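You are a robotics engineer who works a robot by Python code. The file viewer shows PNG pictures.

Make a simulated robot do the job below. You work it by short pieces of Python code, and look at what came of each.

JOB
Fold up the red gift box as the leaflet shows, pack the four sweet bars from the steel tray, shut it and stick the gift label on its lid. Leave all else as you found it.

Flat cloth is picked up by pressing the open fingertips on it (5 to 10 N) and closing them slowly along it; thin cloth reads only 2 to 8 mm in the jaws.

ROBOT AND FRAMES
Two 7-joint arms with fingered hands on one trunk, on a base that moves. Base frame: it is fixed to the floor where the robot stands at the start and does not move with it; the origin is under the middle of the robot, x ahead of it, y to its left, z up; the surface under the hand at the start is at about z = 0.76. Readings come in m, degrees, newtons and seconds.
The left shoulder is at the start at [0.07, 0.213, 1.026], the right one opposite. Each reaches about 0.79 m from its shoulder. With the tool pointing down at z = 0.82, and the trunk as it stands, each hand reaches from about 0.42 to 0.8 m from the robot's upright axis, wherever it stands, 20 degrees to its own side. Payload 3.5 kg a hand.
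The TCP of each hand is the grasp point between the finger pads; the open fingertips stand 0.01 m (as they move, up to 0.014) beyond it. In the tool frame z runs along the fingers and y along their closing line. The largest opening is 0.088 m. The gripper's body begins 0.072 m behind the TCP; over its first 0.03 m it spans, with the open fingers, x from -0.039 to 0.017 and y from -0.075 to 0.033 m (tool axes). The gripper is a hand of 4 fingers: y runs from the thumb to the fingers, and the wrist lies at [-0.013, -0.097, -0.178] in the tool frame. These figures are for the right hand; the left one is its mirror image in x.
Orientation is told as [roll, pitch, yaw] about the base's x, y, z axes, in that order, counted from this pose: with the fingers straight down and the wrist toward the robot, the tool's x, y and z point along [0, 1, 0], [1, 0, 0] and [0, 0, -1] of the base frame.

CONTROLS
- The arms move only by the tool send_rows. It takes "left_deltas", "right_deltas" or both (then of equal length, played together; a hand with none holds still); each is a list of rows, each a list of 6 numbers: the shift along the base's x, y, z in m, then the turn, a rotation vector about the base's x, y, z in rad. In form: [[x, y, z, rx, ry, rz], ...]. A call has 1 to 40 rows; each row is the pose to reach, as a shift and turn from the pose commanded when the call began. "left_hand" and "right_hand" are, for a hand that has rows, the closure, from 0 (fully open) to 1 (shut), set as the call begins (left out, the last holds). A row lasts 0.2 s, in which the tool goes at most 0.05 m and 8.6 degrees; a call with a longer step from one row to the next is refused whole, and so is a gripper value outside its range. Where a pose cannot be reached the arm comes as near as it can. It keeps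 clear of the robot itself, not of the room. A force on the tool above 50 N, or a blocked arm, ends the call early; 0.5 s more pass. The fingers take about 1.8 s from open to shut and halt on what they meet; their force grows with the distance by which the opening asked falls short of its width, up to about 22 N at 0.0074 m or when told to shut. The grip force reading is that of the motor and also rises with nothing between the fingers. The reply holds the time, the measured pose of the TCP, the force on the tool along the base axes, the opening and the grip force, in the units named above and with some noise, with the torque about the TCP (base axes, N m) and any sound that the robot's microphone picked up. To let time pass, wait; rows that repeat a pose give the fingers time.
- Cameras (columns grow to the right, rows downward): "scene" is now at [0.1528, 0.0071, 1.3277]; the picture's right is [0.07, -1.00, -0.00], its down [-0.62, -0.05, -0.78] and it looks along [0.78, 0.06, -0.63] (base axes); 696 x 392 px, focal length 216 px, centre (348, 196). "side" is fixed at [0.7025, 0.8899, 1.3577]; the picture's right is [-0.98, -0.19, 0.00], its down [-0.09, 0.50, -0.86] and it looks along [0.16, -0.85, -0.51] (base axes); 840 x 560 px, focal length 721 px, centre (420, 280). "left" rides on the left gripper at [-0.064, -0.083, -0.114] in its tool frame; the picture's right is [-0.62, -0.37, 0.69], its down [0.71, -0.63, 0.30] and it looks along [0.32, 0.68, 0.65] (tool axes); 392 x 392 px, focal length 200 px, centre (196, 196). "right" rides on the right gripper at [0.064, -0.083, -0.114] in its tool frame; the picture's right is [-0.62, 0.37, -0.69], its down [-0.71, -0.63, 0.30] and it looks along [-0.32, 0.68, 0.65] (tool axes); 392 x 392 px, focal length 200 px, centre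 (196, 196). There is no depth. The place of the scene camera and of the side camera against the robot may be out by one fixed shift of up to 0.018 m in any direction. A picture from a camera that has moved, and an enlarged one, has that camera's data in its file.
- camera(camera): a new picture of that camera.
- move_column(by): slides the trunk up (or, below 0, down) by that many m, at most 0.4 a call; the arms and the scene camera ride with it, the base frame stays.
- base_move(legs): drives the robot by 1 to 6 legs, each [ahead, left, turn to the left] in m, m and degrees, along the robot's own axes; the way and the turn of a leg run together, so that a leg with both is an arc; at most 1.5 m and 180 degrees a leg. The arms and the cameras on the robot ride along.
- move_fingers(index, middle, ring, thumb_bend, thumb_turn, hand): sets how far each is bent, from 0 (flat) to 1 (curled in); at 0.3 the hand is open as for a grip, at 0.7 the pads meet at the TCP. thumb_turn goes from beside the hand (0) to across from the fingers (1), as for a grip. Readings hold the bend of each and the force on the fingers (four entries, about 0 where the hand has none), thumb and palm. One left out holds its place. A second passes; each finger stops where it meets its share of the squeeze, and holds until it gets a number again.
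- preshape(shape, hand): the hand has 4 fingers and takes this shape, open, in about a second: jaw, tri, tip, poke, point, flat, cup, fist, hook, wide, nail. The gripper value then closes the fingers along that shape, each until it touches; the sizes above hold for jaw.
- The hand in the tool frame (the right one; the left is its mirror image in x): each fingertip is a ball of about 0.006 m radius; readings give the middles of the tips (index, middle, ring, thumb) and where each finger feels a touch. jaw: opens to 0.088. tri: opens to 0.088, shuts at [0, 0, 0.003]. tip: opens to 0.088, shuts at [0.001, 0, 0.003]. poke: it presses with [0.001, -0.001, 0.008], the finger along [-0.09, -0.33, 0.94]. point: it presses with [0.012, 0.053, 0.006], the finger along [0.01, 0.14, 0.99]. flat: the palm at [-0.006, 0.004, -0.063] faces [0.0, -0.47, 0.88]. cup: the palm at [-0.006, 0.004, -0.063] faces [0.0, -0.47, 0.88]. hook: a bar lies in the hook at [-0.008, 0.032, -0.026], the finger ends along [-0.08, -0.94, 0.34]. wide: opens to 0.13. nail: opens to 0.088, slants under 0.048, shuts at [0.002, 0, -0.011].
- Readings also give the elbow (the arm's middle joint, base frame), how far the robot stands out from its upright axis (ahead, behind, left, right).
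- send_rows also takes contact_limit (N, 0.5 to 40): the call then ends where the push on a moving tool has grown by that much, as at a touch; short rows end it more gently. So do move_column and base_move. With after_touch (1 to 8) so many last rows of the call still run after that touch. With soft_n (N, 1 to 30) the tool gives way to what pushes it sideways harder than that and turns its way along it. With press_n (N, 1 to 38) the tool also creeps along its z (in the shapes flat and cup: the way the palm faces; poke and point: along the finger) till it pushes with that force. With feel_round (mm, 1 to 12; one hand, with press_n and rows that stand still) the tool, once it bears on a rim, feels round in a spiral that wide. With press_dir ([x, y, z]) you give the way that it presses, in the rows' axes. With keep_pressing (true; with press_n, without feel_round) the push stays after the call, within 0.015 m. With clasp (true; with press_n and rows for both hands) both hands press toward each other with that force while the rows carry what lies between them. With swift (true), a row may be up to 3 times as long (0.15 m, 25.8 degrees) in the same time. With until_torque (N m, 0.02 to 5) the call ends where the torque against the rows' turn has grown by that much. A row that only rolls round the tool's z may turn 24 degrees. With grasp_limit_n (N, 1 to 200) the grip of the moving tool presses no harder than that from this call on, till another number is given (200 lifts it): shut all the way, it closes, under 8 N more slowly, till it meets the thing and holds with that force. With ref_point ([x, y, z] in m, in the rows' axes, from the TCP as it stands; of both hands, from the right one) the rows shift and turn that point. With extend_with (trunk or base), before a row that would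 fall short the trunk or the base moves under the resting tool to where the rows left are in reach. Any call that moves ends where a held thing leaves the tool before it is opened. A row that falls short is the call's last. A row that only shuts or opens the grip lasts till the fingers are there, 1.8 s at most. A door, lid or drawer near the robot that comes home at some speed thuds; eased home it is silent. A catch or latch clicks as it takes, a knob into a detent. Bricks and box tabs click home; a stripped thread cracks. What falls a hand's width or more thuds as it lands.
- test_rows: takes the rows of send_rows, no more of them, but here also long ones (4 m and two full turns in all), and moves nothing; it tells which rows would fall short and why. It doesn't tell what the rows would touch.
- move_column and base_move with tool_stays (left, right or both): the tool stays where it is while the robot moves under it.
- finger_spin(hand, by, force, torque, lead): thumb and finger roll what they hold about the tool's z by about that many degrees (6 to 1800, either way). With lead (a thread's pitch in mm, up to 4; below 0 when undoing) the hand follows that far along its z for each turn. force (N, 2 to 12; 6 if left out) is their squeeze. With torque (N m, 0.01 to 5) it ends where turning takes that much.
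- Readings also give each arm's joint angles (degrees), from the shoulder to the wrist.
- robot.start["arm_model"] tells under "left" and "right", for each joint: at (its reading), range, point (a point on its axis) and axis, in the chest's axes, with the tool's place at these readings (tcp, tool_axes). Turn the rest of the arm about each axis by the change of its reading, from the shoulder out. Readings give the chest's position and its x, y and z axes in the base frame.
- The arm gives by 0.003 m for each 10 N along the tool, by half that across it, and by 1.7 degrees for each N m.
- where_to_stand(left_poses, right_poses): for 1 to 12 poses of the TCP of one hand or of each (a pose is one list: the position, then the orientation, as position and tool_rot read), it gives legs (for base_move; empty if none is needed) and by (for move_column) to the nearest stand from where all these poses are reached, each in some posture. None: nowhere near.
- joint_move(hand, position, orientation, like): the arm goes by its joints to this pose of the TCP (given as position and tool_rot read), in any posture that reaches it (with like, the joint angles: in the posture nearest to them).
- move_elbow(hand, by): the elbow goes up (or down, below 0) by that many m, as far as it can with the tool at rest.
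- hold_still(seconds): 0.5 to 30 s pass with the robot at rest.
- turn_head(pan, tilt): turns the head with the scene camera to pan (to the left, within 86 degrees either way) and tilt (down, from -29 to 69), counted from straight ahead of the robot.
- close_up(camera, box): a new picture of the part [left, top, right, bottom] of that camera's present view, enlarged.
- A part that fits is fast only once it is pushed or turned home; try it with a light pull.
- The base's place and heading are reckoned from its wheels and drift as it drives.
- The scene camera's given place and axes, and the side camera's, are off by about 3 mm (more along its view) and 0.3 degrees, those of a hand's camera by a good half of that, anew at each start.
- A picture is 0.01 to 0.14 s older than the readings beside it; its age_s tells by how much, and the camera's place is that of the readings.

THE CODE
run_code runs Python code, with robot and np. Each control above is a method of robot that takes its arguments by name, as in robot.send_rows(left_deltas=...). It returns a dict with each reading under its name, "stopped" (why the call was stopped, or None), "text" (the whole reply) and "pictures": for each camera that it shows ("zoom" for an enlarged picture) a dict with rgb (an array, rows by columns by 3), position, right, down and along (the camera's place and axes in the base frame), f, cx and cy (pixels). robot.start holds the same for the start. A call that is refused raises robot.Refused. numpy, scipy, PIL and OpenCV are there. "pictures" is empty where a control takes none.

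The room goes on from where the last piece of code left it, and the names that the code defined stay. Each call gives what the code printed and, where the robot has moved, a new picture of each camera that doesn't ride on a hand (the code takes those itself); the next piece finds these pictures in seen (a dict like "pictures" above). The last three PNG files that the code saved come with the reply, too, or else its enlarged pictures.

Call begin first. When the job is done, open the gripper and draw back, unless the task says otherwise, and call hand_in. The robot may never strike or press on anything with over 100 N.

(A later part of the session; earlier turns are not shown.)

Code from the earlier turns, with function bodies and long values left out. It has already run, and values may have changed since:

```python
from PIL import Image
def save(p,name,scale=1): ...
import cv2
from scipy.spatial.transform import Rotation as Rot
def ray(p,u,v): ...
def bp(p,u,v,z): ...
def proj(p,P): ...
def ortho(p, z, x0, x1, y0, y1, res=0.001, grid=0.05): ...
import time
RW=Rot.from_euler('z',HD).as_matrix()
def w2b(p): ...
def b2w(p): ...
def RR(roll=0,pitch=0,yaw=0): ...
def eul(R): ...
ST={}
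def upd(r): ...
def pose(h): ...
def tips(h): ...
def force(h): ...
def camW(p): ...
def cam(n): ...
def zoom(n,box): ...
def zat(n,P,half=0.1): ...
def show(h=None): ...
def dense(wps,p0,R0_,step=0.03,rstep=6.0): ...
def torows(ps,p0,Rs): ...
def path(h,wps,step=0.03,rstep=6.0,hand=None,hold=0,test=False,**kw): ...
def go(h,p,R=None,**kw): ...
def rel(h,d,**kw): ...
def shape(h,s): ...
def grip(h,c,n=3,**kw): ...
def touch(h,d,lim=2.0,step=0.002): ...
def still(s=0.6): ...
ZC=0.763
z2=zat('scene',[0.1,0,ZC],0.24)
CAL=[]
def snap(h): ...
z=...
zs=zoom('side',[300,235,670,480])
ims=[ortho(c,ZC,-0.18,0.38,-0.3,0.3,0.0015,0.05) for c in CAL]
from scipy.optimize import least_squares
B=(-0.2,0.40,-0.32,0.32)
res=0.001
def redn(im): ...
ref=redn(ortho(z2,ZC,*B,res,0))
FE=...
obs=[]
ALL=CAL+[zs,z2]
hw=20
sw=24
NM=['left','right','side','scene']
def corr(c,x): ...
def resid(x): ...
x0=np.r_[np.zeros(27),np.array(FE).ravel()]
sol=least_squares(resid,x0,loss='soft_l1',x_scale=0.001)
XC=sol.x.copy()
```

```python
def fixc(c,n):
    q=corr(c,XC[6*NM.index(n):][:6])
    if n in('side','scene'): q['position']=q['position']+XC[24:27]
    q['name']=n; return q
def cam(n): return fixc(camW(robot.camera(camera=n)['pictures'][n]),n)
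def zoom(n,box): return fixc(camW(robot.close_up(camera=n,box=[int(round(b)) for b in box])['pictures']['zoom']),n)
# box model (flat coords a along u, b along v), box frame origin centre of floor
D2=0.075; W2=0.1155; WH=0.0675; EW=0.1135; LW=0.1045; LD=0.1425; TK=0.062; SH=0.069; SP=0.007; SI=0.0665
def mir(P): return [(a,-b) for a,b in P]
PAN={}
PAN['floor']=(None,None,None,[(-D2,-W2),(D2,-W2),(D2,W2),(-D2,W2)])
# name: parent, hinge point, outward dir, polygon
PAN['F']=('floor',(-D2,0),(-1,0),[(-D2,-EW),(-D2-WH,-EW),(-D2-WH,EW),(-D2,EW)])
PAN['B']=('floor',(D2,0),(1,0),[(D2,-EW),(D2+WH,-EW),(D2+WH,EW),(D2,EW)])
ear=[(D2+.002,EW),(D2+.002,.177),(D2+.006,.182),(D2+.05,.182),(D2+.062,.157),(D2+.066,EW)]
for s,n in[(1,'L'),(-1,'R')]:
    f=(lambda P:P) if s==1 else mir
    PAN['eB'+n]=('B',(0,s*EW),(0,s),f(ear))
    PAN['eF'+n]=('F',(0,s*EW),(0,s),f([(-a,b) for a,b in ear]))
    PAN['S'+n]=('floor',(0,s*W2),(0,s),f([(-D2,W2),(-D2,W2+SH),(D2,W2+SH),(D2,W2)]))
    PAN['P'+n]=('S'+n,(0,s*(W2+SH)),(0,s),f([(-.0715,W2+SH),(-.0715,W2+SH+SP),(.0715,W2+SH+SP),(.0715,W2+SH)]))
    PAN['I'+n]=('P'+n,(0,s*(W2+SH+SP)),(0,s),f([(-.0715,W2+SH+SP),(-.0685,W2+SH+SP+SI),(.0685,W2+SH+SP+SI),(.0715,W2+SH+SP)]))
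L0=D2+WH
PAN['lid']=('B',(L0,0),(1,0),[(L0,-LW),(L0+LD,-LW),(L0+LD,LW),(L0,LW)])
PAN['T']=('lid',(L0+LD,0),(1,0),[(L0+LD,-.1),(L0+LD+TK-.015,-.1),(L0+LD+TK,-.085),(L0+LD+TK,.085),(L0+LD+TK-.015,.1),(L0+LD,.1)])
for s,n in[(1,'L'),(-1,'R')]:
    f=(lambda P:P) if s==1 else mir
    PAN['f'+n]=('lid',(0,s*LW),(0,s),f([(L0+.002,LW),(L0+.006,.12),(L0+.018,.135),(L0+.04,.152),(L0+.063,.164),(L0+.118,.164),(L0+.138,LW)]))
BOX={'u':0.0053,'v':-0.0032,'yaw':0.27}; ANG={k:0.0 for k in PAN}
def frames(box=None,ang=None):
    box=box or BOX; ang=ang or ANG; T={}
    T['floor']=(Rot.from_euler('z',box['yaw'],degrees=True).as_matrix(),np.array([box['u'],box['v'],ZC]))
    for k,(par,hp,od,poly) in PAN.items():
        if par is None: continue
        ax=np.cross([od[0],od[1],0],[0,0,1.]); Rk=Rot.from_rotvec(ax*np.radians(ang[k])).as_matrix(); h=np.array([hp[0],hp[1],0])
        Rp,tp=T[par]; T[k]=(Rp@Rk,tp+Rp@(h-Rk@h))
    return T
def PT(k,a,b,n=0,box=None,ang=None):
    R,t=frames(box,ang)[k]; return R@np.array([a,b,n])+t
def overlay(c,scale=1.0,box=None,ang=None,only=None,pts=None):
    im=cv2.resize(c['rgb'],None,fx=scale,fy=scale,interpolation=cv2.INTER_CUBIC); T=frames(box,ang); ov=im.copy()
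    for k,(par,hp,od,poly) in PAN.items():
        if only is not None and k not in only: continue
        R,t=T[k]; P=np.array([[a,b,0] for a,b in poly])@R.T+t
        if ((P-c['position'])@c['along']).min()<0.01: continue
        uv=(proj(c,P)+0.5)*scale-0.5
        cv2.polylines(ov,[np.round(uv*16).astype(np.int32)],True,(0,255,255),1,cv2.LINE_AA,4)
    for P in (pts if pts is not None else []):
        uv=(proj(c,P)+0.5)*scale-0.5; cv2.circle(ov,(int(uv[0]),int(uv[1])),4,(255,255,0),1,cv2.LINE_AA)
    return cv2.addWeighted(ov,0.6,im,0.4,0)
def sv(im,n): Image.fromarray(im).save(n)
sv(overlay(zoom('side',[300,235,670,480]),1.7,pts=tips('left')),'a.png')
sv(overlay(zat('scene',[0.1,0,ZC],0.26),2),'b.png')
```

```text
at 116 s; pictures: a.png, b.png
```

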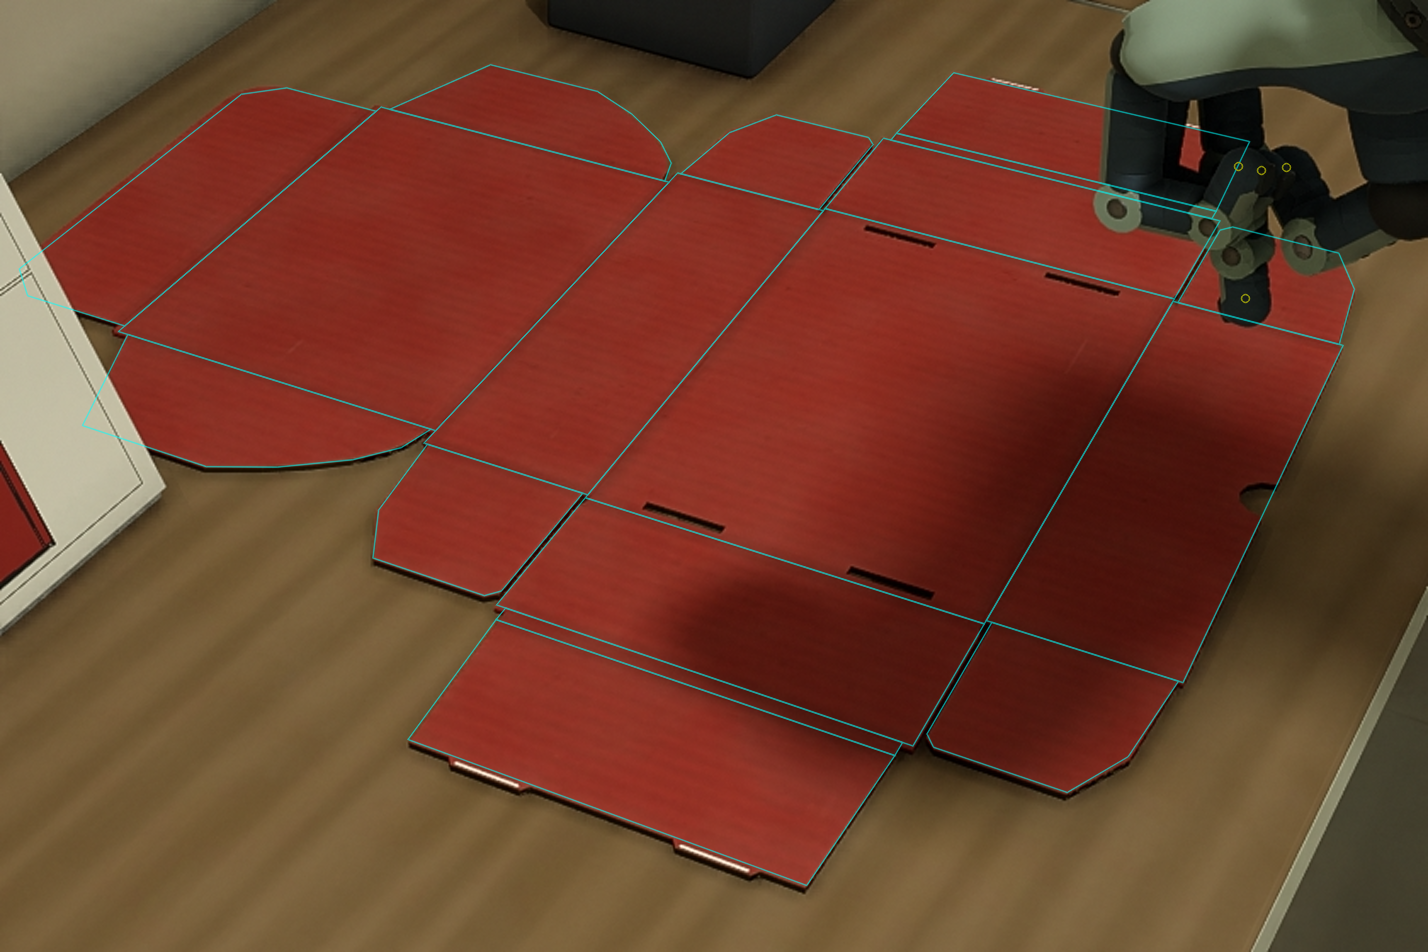

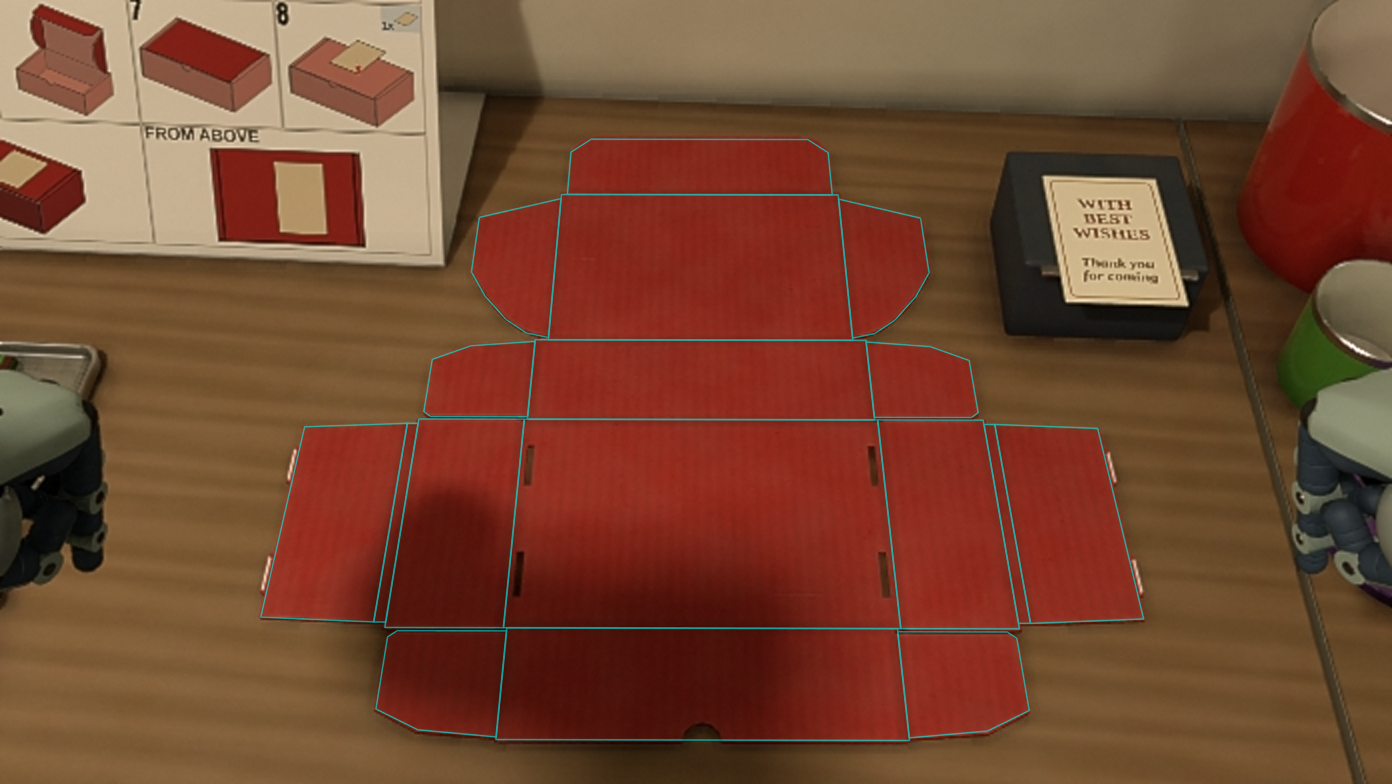

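```python
def fing(h,**kw): return upd(robot.move_fingers(hand=h,**kw))
sc=cam('side')['position']; print(sc)
p=np.array([-0.05,0.2,1.0]); d=p-sc; d/=np.linalg.norm(d)
# tool x along -d (toward camera), z as downward as possible
x=-d; zz=np.array([0,0,-1.0]); zz-=x*(zz@x); zz/=np.linalg.norm(zz); y=np.cross(zz,x); Rp=np.stack([x,y,zz],1); print(eul(Rp))
go('left',p,Rp,test=True)
go('left',p,Rp); shape('left','nail')
ims=[]
for cl in (0.35,0.45,0.55,0.7):
    grip('left',cl,5); print(cl,ST['left_fingertips'],ST['left_bend'],ST['left_gripper_width'])
    z=zat('side',p,0.045); ims.append(overlay(z,1,only=[],pts=tips('left')))
sv(np.vstack([np.hstack(ims[:2]),np.hstack(ims[2:])]),'a.png'); show('left')
```

```text
[-0.2675  0.8447  1.3658]
[28.2626  0.     18.6475]
every row is in reach
left fingertips at the last pose, as now bent (base frame): [[0.715, 0.213, 0.998], [0.712, 0.201, 1.04], [0.708, 0.21, 1.053], [0.713, 0.193, 1.03]]
0.35 [[0.0, 0.0343, -0.0053], [0.0069, -0.0029, -0.0389], [0.022, -0.0058, -0.047], [0.0002, -0.0348, -0.0059]] [0.48, 0.93, 0.95, 0.38, 1.0] 0.0578
0.45 [[-0.0011, 0.0306, -0.0113], [0.0068, -0.0028, -0.0397], [0.022, -0.0058, -0.047], [0.0001, -0.03, -0.0106]] [0.55, 0.93, 0.95, 0.38, 1.0] 0.0483
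0.55 [[-0.0009, 0.026, -0.0108], [0.0079, -0.0026, -0.0392], [0.0208, -0.006, -0.0458], [-0.0002, -0.0254, -0.0122]] [0.59, 0.93, 0.95, 0.39, 1.0] 0.0403
0.7 [[-0.0024, 0.0203, -0.0111], [0.0079, -0.0026, -0.0392], [0.0208, -0.006, -0.0458], [-0.0014, -0.0202, -0.0114]] [0.69, 0.93, 0.95, 0.5, 1.0] 0.0274
left p [-0.0486  0.2014  1.0027] rpy [28.2  0.  18.9] F [-0.6 -0.1 -0.2] ff [0.0, 0.0, 0.1, 0.0, 0.0, 0.0] w 0.0274 nail
at 129 s; pictures: scene, side, a.png
```

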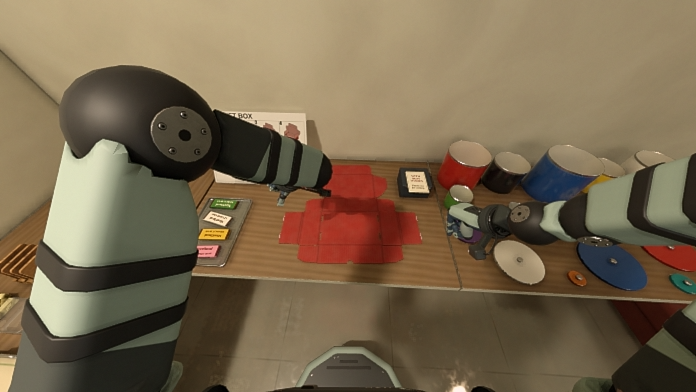

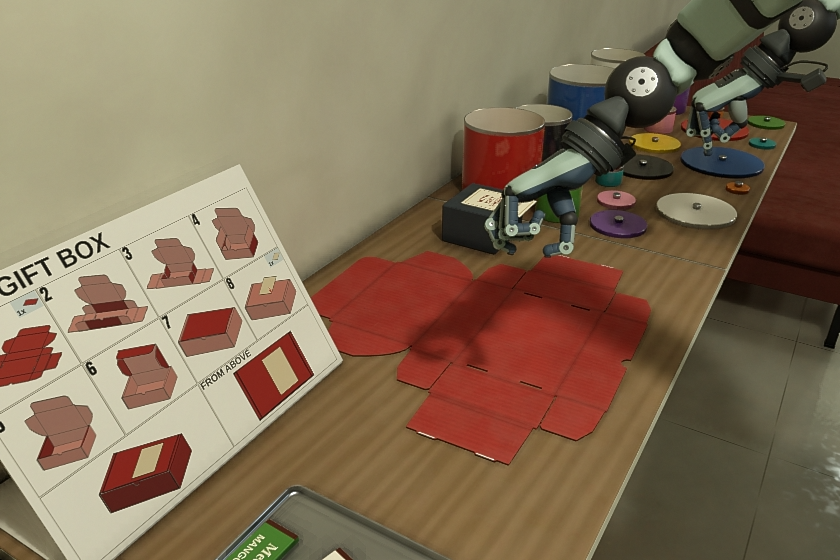

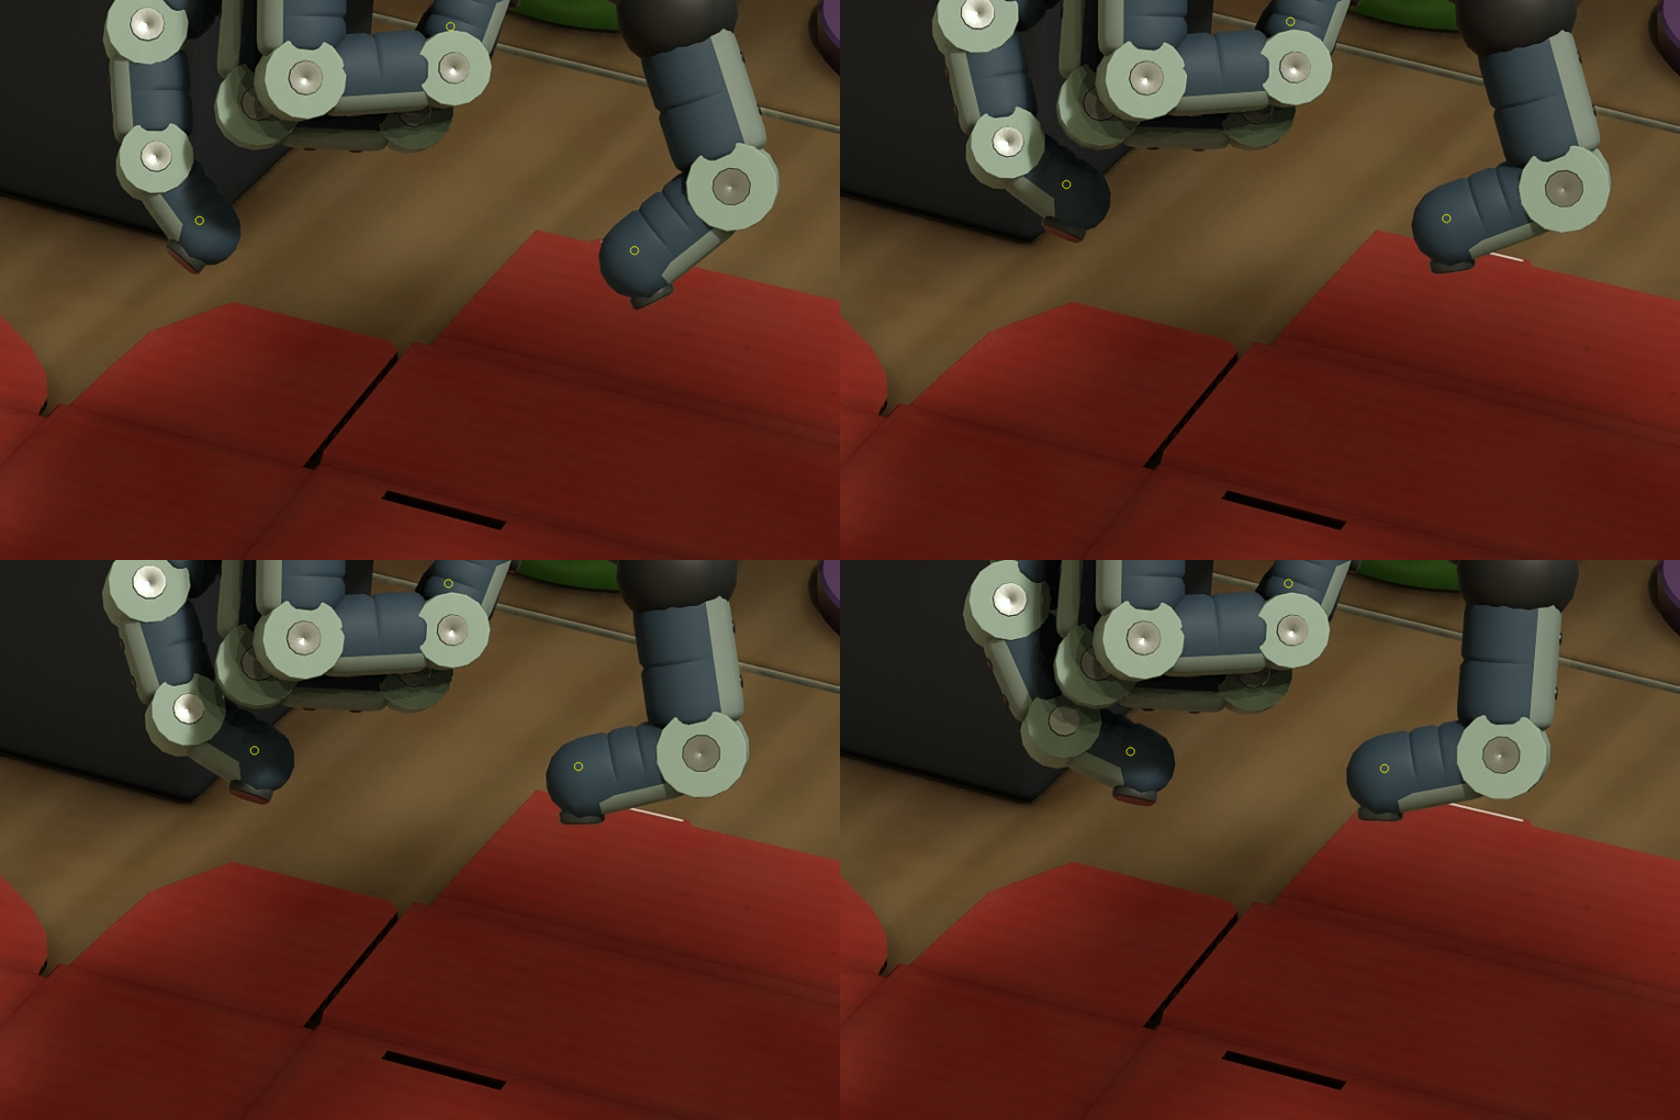

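```python
def tipl(h,i=0): return np.array(ST[h+'_fingertips'][i])
def at(h,P,R,i=0): return (np.asarray(P,float)-R@tipl(h,i),R)
def gotip(h,P,R=None,i=0,**kw):
    R=pose(h)[1] if R is None else R
    return path(h,[at(h,P,R,i)],**kw)
def press(h,n=8,rows=8,keep=True,d=(0,0,-1)):
    return upd(robot.send_rows(**{h+'_deltas':[[0]*6]*rows},press_n=n,press_dir=[float(x) for x in RW@np.array(d,float)],keep_pressing=keep))
def views(P=(0,0,0.8),half=0.16,only=None,extra=None,ov=True):
    pts=np.vstack([tips('left')[[0,3]],tips('right')[[0,3]]])
    o=only if ov else []
    sv(overlay(zat('side',P,half),1.5,only=o,pts=pts),'a.png'); sv(overlay(zat('scene',P,half),1.8,only=o,pts=pts),'b.png')
    if extra:
        sv(np.hstack([overlay(cam(e),2.0,only=o,pts=pts) for e in extra]),'c.png')
go('left',[-0.15,0.12,0.9],RR(0,0,0))
shape('right','point')
Rh=RR(0,15,80)
gotip('right',[0.0,-0.06,0.85],Rh,test=True)
gotip('right',[0.0,-0.06,0.85],Rh); gotip('right',[0.0,-0.06,0.777],Rh)
touch('right',[0,0,-0.015],3,0.001); press('right',8); show()
grip('left',0.55,5); print(ST['left_fingertips'])
fing('left',index=0.0); print(ST['left_fingertips'],ST['left_bend'])
gotip('left',[-0.152,0.05,0.80],RR(0,0,0),i=3)
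show(); views((-0.08,0,0.8),0.14,extra=['left','right'])
```

```text
every row is in reach
right fingertips at the last pose, as now bent (base frame): [[0.679, -0.049, 0.851], [0.676, -0.096, 0.91], [0.686, -0.103, 0.915], [0.667, -0.061, 0.881]]
stopped: stopped in row 14 (right hand): the force on the tool changed by as much as was asked; the commanded pose now lies on the row's line, as far along as the tool got
left p [-0.1503  0.1204  0.8989] rpy [ 0.3 -0.1 -0.1] F [ 0.1 -0.2  0. ] ff [0.1, 0.1, 0.0, 0.1, 0.0, 0.0] w 0.0274 nail
right p [ 0.0023 -0.109   0.7815] rpy [-0.1 14.4 80.1] F [-0.6 -0.5  7.7] ff [8.4, 0.0, 0.0, 0.0, 0.0, 0.1] w 0.0806 point
[[-0.0013, 0.0264, -0.0108], [0.0079, -0.0026, -0.0392], [0.0208, -0.006, -0.0458], [-0.0014, -0.0259, -0.0111]]
[[-0.0081, 0.0483, -0.007], [0.0079, -0.0026, -0.0392], [0.0208, -0.006, -0.0458], [-0.0006, -0.027, -0.0107]] [0.35, 0.93, 0.95, 0.38, 1.0]
left p [-0.125   0.0523  0.7885] rpy [-0.1  0.1 -0. ] F [-0.4 -0.1  0.2] ff [0.0, 0.1, 0.1, 0.0, 0.0, 0.0] w 0.0895 fingers
right p [ 0.0022 -0.1094  0.7813] rpy [-0.3 14.1 80. ] F [-2.  -2.1  7.4] ff [8.0, 0.0, 0.0, 0.1, 0.1, 0.0] w 0.0002 point
at 145 s; pictures: scene, side, a.png, b.png, c.png
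```

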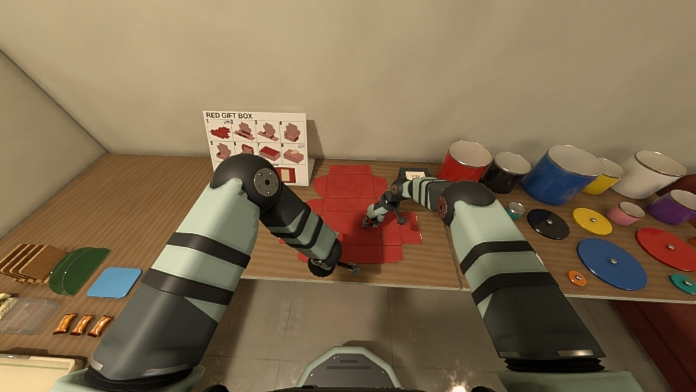

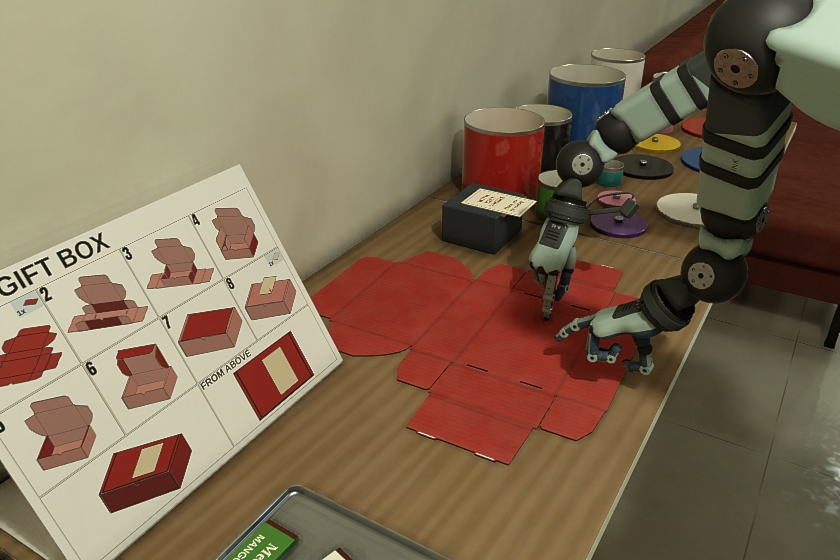

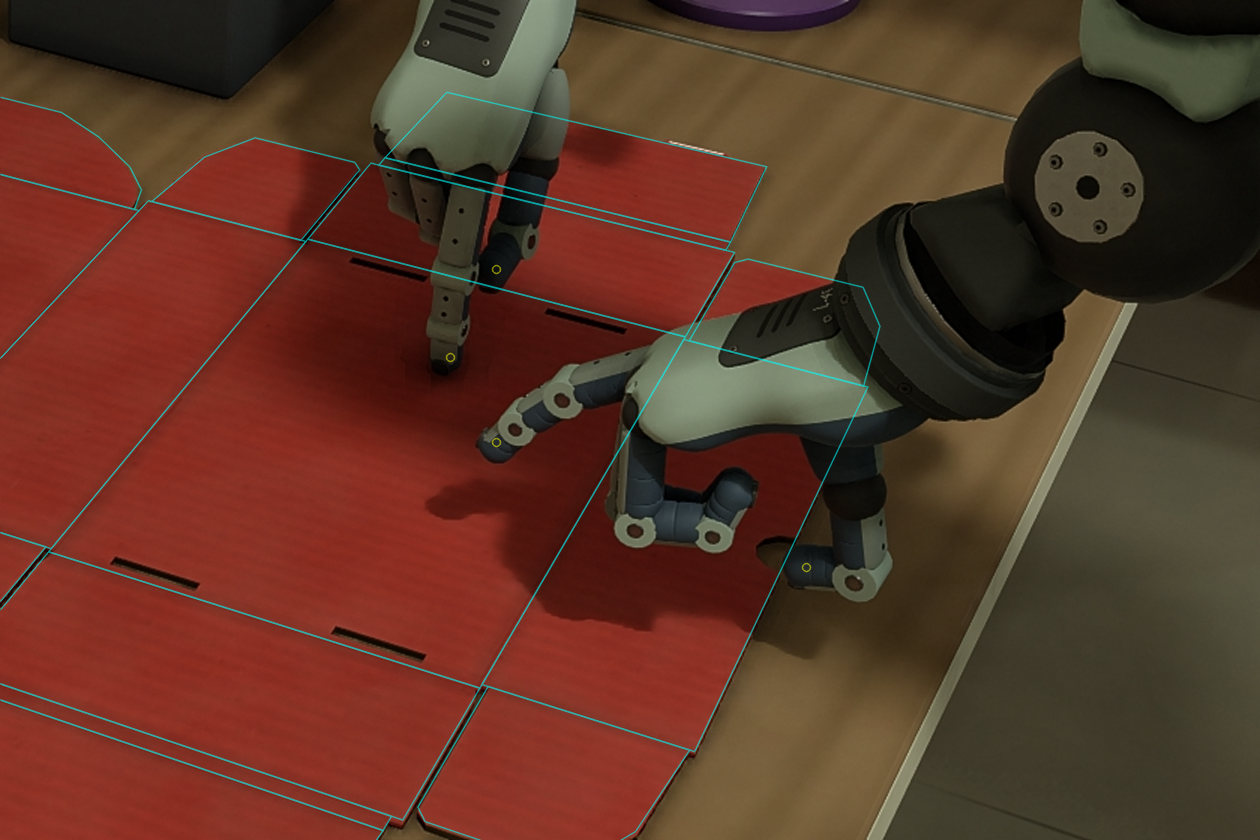

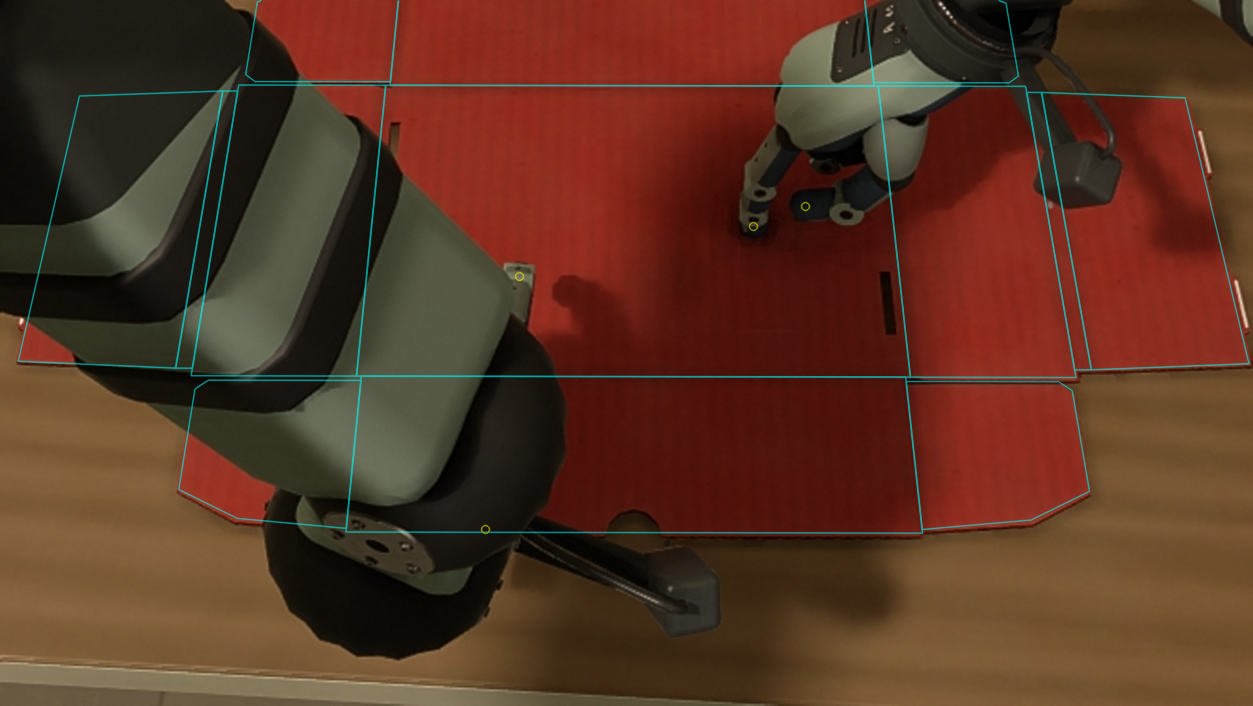

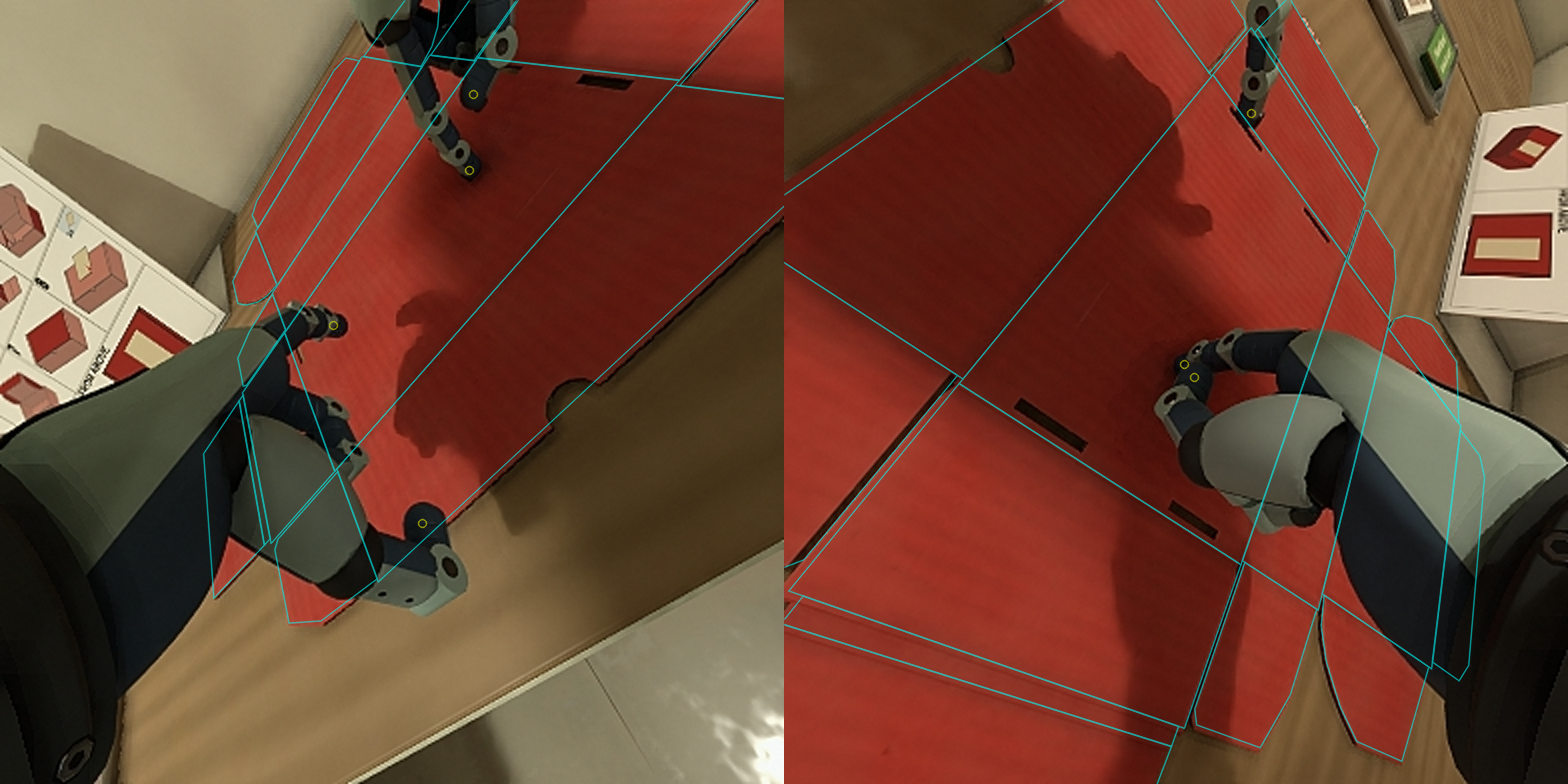

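```python
print(ST['left_fingertips'])
gotip('left',[-0.150,0.05,0.777],RR(0,2,0),i=3)
touch('left',[0,0,-0.015],2.5,0.001); still(); print(tips('left')[[0,3]],force('left'),ST['left_finger forces'])
def slide(h,d,n,pn=2.0,**kw):
    d=np.array(d,float); rows=[[float(x) for x in np.r_[RW@d*(i+1)/n,0,0,0]] for i in range(n)]
    return upd(robot.send_rows(**{h+'_deltas':rows},press_n=pn,press_dir=[0,0,-1],**kw))
for k in range(5):
    slide('left',[0.0025,0,0],3,2.0); print(tips('left')[3],force('left').round(1),ST['left_finger forces'],force('right').round(1),ST['stopped'])
    if force('left')[0]<-5: break
sv(overlay(zat('side',tips('left')[3],0.03),1.5,only=[]),'a.png')
c=cam('left'); sv(overlay(zat('left',tips('left')[3],0.03),2,only=[]),'b.png')
```

```text
[[-0.0095, 0.0772, -0.018], [0.0079, -0.0026, -0.0392], [0.0208, -0.006, -0.0458], [-0.0006, -0.027, -0.0107]]
stopped: stopped in row 15 (left hand): the force on the tool changed by as much as was asked; the commanded pose now lies on the row's line, as far along as the tool got
[[-0.0443  0.0385  0.7725]
 [-0.1508  0.0478  0.7681]] [-0.3763  0.1959  0.7   ] [0.0, 0.1, 0.1, 0.0, 1.2, 0.0]
[-0.149   0.0488  0.7675] [-2.6  0.5  4.2] [0.0, 0.1, 0.0, 0.0, 4.1, 0.0] [-0.3 -1.   7.7] None
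[-0.1449  0.0477  0.7659] [-0.1 -0.8  0.9] [0.1, 0.0, 0.1, 0.1, 0.6, 0.0] [-0.6 -1.   8.6] None
[-0.1427  0.0479  0.7667] [-1.7  0.5  2.9] [0.0, 0.0, 0.0, 0.0, 4.1, 0.1] [-0.6 -0.6  7.3] None
[-0.1414  0.0476  0.7664] [-3.4  1.2  3.9] [0.0, 0.0, 0.0, 0.0, 5.0, 0.1] [ 0.6 -1.1  6.3] None
[-0.1423  0.0495  0.7669] [-4.3  0.7  3. ] [0.1, 0.0, 0.1, 0.1, 5.8, 0.1] [ 0.6 -1.8  9.6] None
at 155 s; pictures: scene, side, a.png, b.png
```

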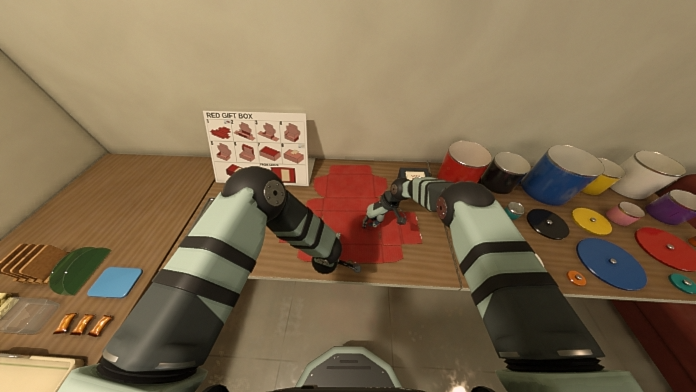

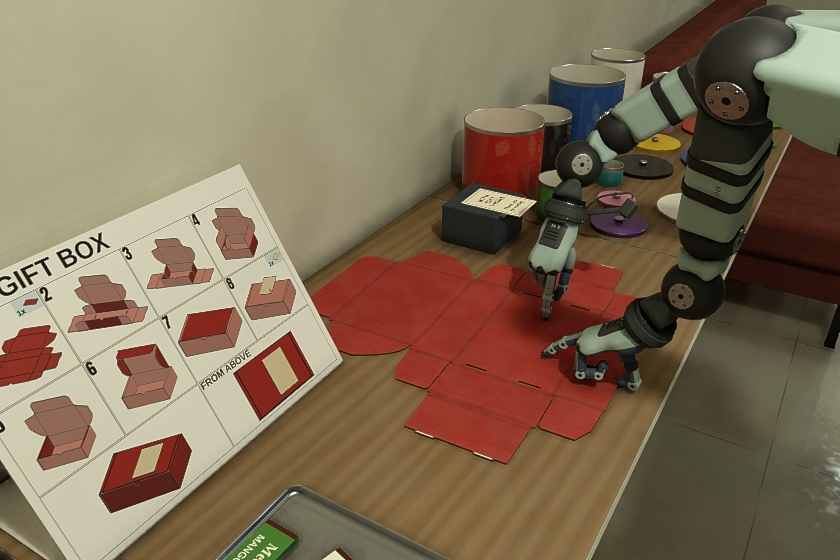

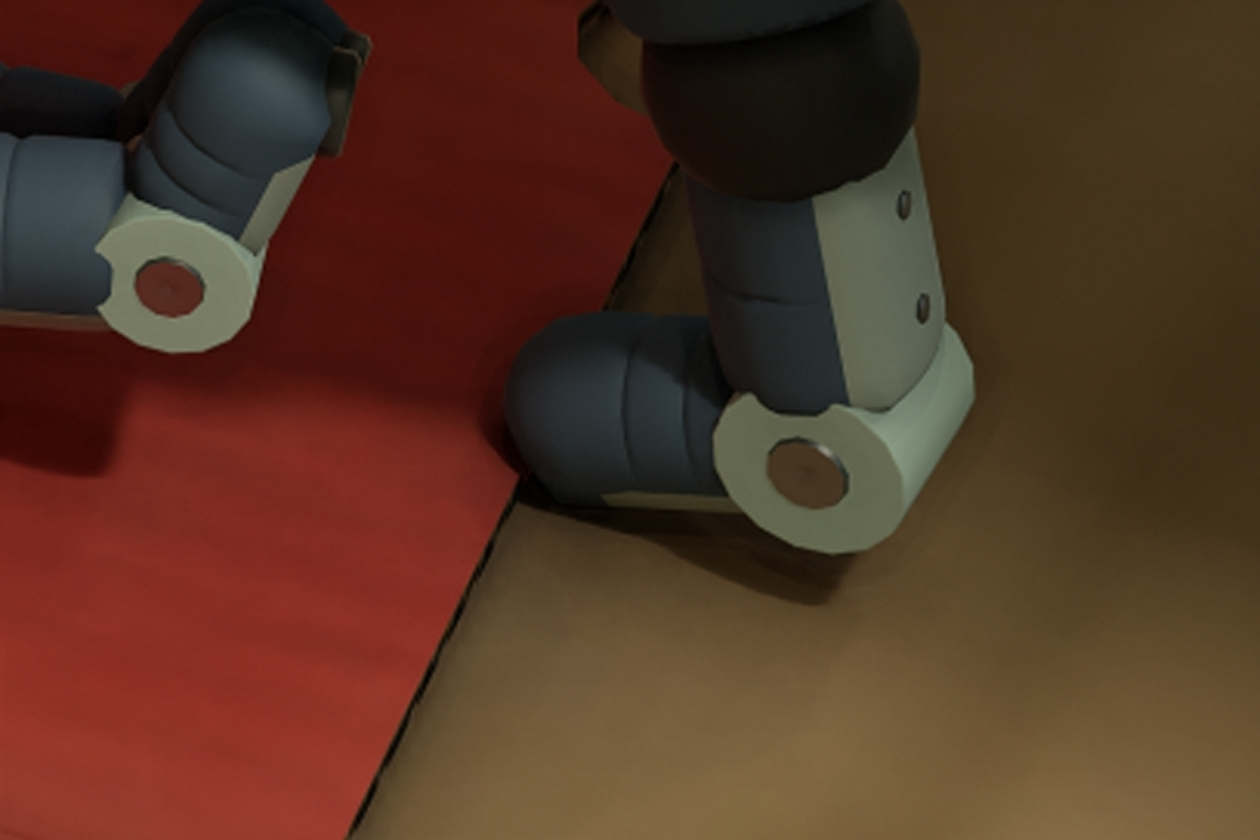

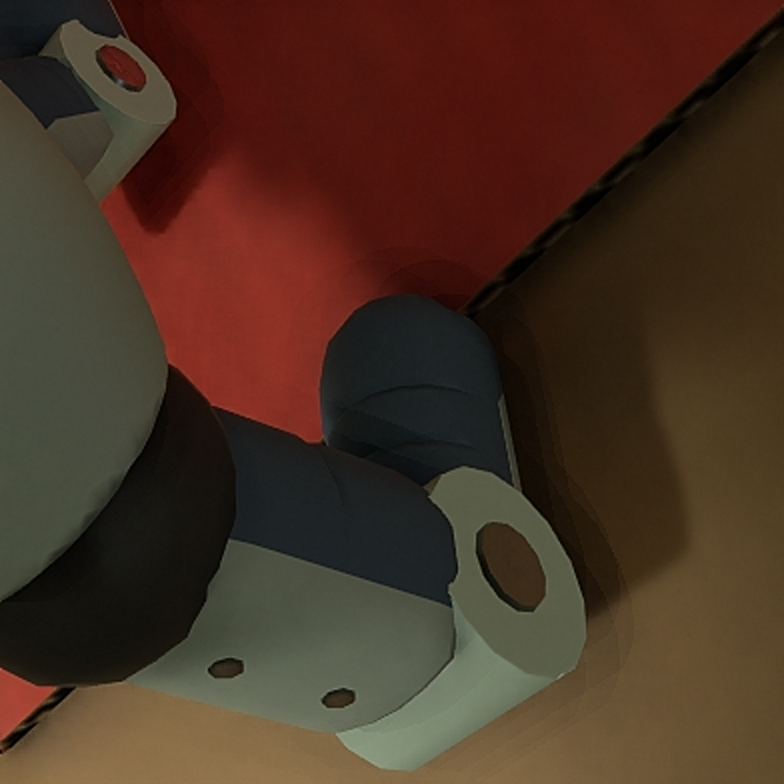

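```python
def raw(h,ds,**kw):
    rows=[[float(x) for x in np.r_[RW@np.array(d,float),0,0,0]] for d in ds]
    return upd(robot.send_rows(**{h+'_deltas':rows},**kw))
raw('left',[[0.0002*i,0,0.002*i] for i in range(1,8)]+[[0.0014,0,0.014]]*2)
print(tips('left')[3],force('left').round(1),ST['left_finger forces'],force('right').round(1),ST['stopped'])
sv(overlay(zat('side',tips('left')[3],0.06),1.5),'a.png')
sv(overlay(zat('left',tips('left')[3],0.04),2,only=[]),'b.png')
```

```text
[-0.1348  0.0484  0.7807] [-0.   0.4 -1. ] [0.0, 0.0, 0.1, 0.0, 0.1, 0.0] [0.8 0.5 8.3] None
at 158 s; pictures: scene, side, a.png, b.png
```

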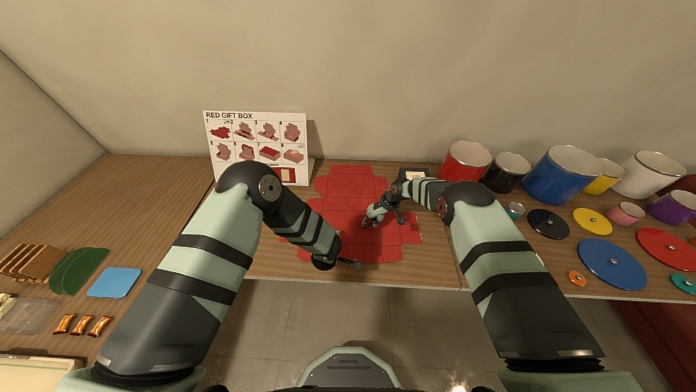

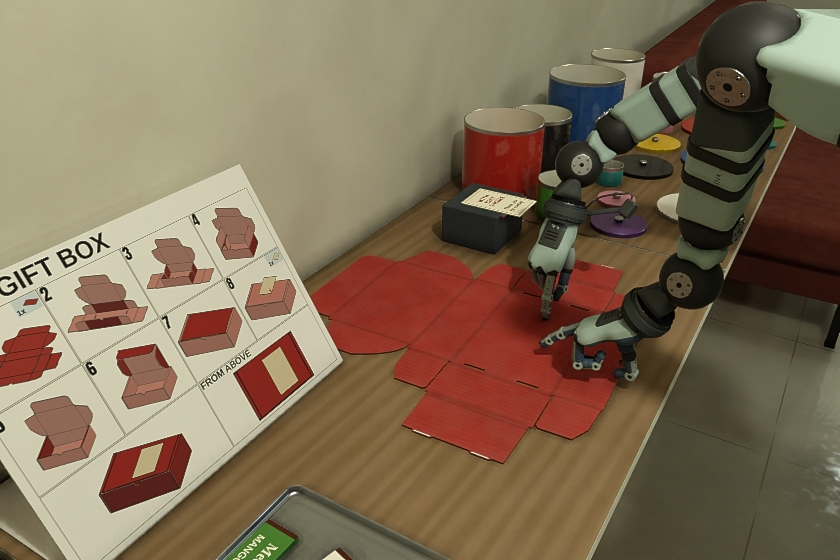

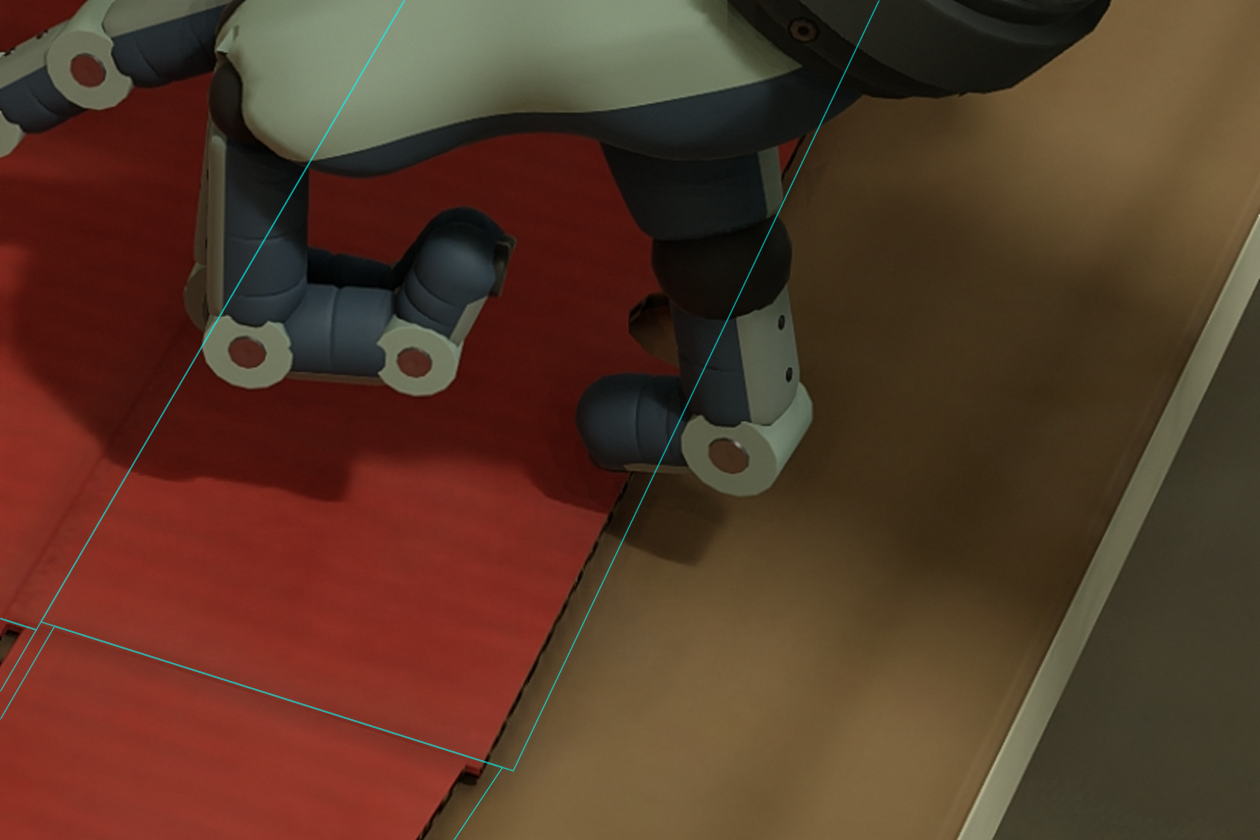

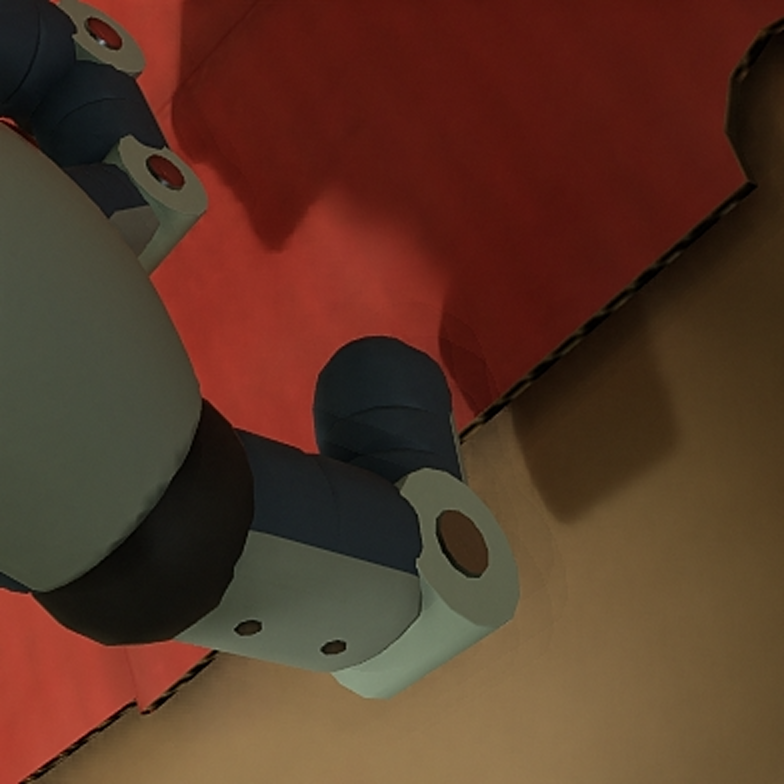

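```python
from scipy.ndimage import map_coordinates
PAN['F']=('floor',(-D2,0),(-1,0),[(-D2,-EW),(-D2-WH-.001,-EW),(-D2-WH-.001,EW),(-D2,EW)])
def tri(cs,uvs):
    A=np.zeros((3,3)); b=np.zeros(3)
    for c,uv in zip(cs,uvs):
        o,d=ray(c,*uv); M=np.eye(3)-np.outer(d,d); A+=M; b+=M@o
    return np.linalg.solve(A,b)
def redmask(im):
    f=im.astype(np.float32); return np.clip(((f[...,0]-f[...,1])/(f[...,0]+f[...,1]+8)-0.25)/0.15,0,1)
def woodmask(im):
    f=im.astype(np.float32); a=(f[...,0]-f[...,1])/(f[...,0]+f[...,1]+4); b=(f[...,1]-f[...,2])/(f[...,1]+f[...,2]+4)
    return ((a>0.04)&(a<0.26)&(b>0.13)).astype(np.float32)
def render(c,box,ang,sc=1.0):
    H,W=c['rgb'].shape[:2]; S=3; m=np.zeros((H*S,W*S),np.uint8); T=frames(box,ang)
    for k,(par,hp,od,poly) in PAN.items():
        R,t=T[k]; P=np.array([[a,b,-0.0007] for a,b in poly])@R.T+t
        if ((P-c['position'])@c['along']).min()<0.01: continue
        uv=(proj(c,P)+0.5)*S-0.5; cv2.fillPoly(m,[np.round(uv*16).astype(np.int32)],255,cv2.LINE_8,4)
    return cv2.resize(m,(W,H),interpolation=cv2.INTER_AREA).astype(np.float32)/255
def fit(cs,keys,verbose=True):
    # silhouette fit: red pixels should be in, wood pixels out
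    from scipy.optimize import minimize
    cs2=[]
    for c in cs:
        q=dict(c); s=0.5 if c['rgb'].shape[1]>500 else 1.0
        q['rgb']=cv2.resize(c['rgb'],None,fx=s,fy=s,interpolation=cv2.INTER_AREA); q['f']=c['f']*s; q['cx']=(c['cx']+.5)*s-.5; q['cy']=(c['cy']+.5)*s-.5
        q['r']=redmask(q['rgb']); q['w']=woodmask(q['rgb']); cs2.append(q)
    sc=np.array([{'u':.004,'v':.004,'yaw':1.5}.get(k,8.0) for k in keys]); x0=np.array([BOX[k] if k in BOX else ANG[k] for k in keys])
    def mk(x):
        b=dict(BOX); a=dict(ANG)
        for k,v in zip(keys,x0+x*sc): (b if k in b else a)[k]=float(v)
        return b,a
    def cost(x):
        b,a=mk(x); t=0
        for q in cs2:
            m=render(q,b,a); t+=(q['r']*(1-m)).sum()+(q['w']*m).sum()
        return t
    n=len(keys); x=np.zeros(n)
    for s in (1.0,0.3):
        r=minimize(cost,x,method='Nelder-Mead',options=dict(initial_simplex=np.vstack([x,x+np.eye(n)*s]),maxfev=60*n,xatol=0.02,fatol=1)); x=r.x
    b,a=mk(x); BOX.update(b); ANG.update(a)
    if verbose: print('fit',{k:round(BOX[k] if k in BOX else ANG[k],4) for k in keys},round(r.fun))
gotip('left',[-0.17,0.08,0.84],RR(0,0,0),i=3); fing('left',index=0.92); still(1.0)
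rel('right',[0,0,0.02]); 
cs=[zat('side',[0.08,0,ZC],0.2),zat('scene',[0.08,0,ZC],0.24)]
t0=time.time(); fit(cs,['u','v','yaw']); print(time.time()-t0)
gotip('right',[0.03,0.025,0.777],Rh)
touch('right',[0,0,-0.015],3,0.001); press('right',12); show(); print(ST['left_fingertips'])
sv(overlay(cs[0],1.5),'a.png')
```

```text
fit {'u': 0.0085, 'v': -0.0025, 'yaw': -0.4222} 5019
0.8245372772216797
stopped: stopped in row 11 (right hand): the force on the tool changed by as much as was asked; the commanded pose now lies on the row's line, as far along as the tool got
left p [-0.1443  0.0802  0.8304] rpy [ 0.2  0.1 -0.1] F [0.  0.2 0.4] ff [0.0, 0.0, 0.1, 0.1, 0.0, 0.1] w 0.0136 fingers
right p [ 0.0342 -0.0255  0.7818] rpy [-0.3 14.3 80. ] F [ 1.  -1.7 10. ] ff [10.6, 0.1, 0.0, 0.0, 0.0, 0.0] w 0.0807 point
[[-0.0024, -0.0127, -0.0359], [0.0079, -0.0026, -0.0392], [0.0208, -0.006, -0.0458], [-0.0003, -0.0267, -0.0102]]
at 167 s; pictures: scene, side, a.png
```

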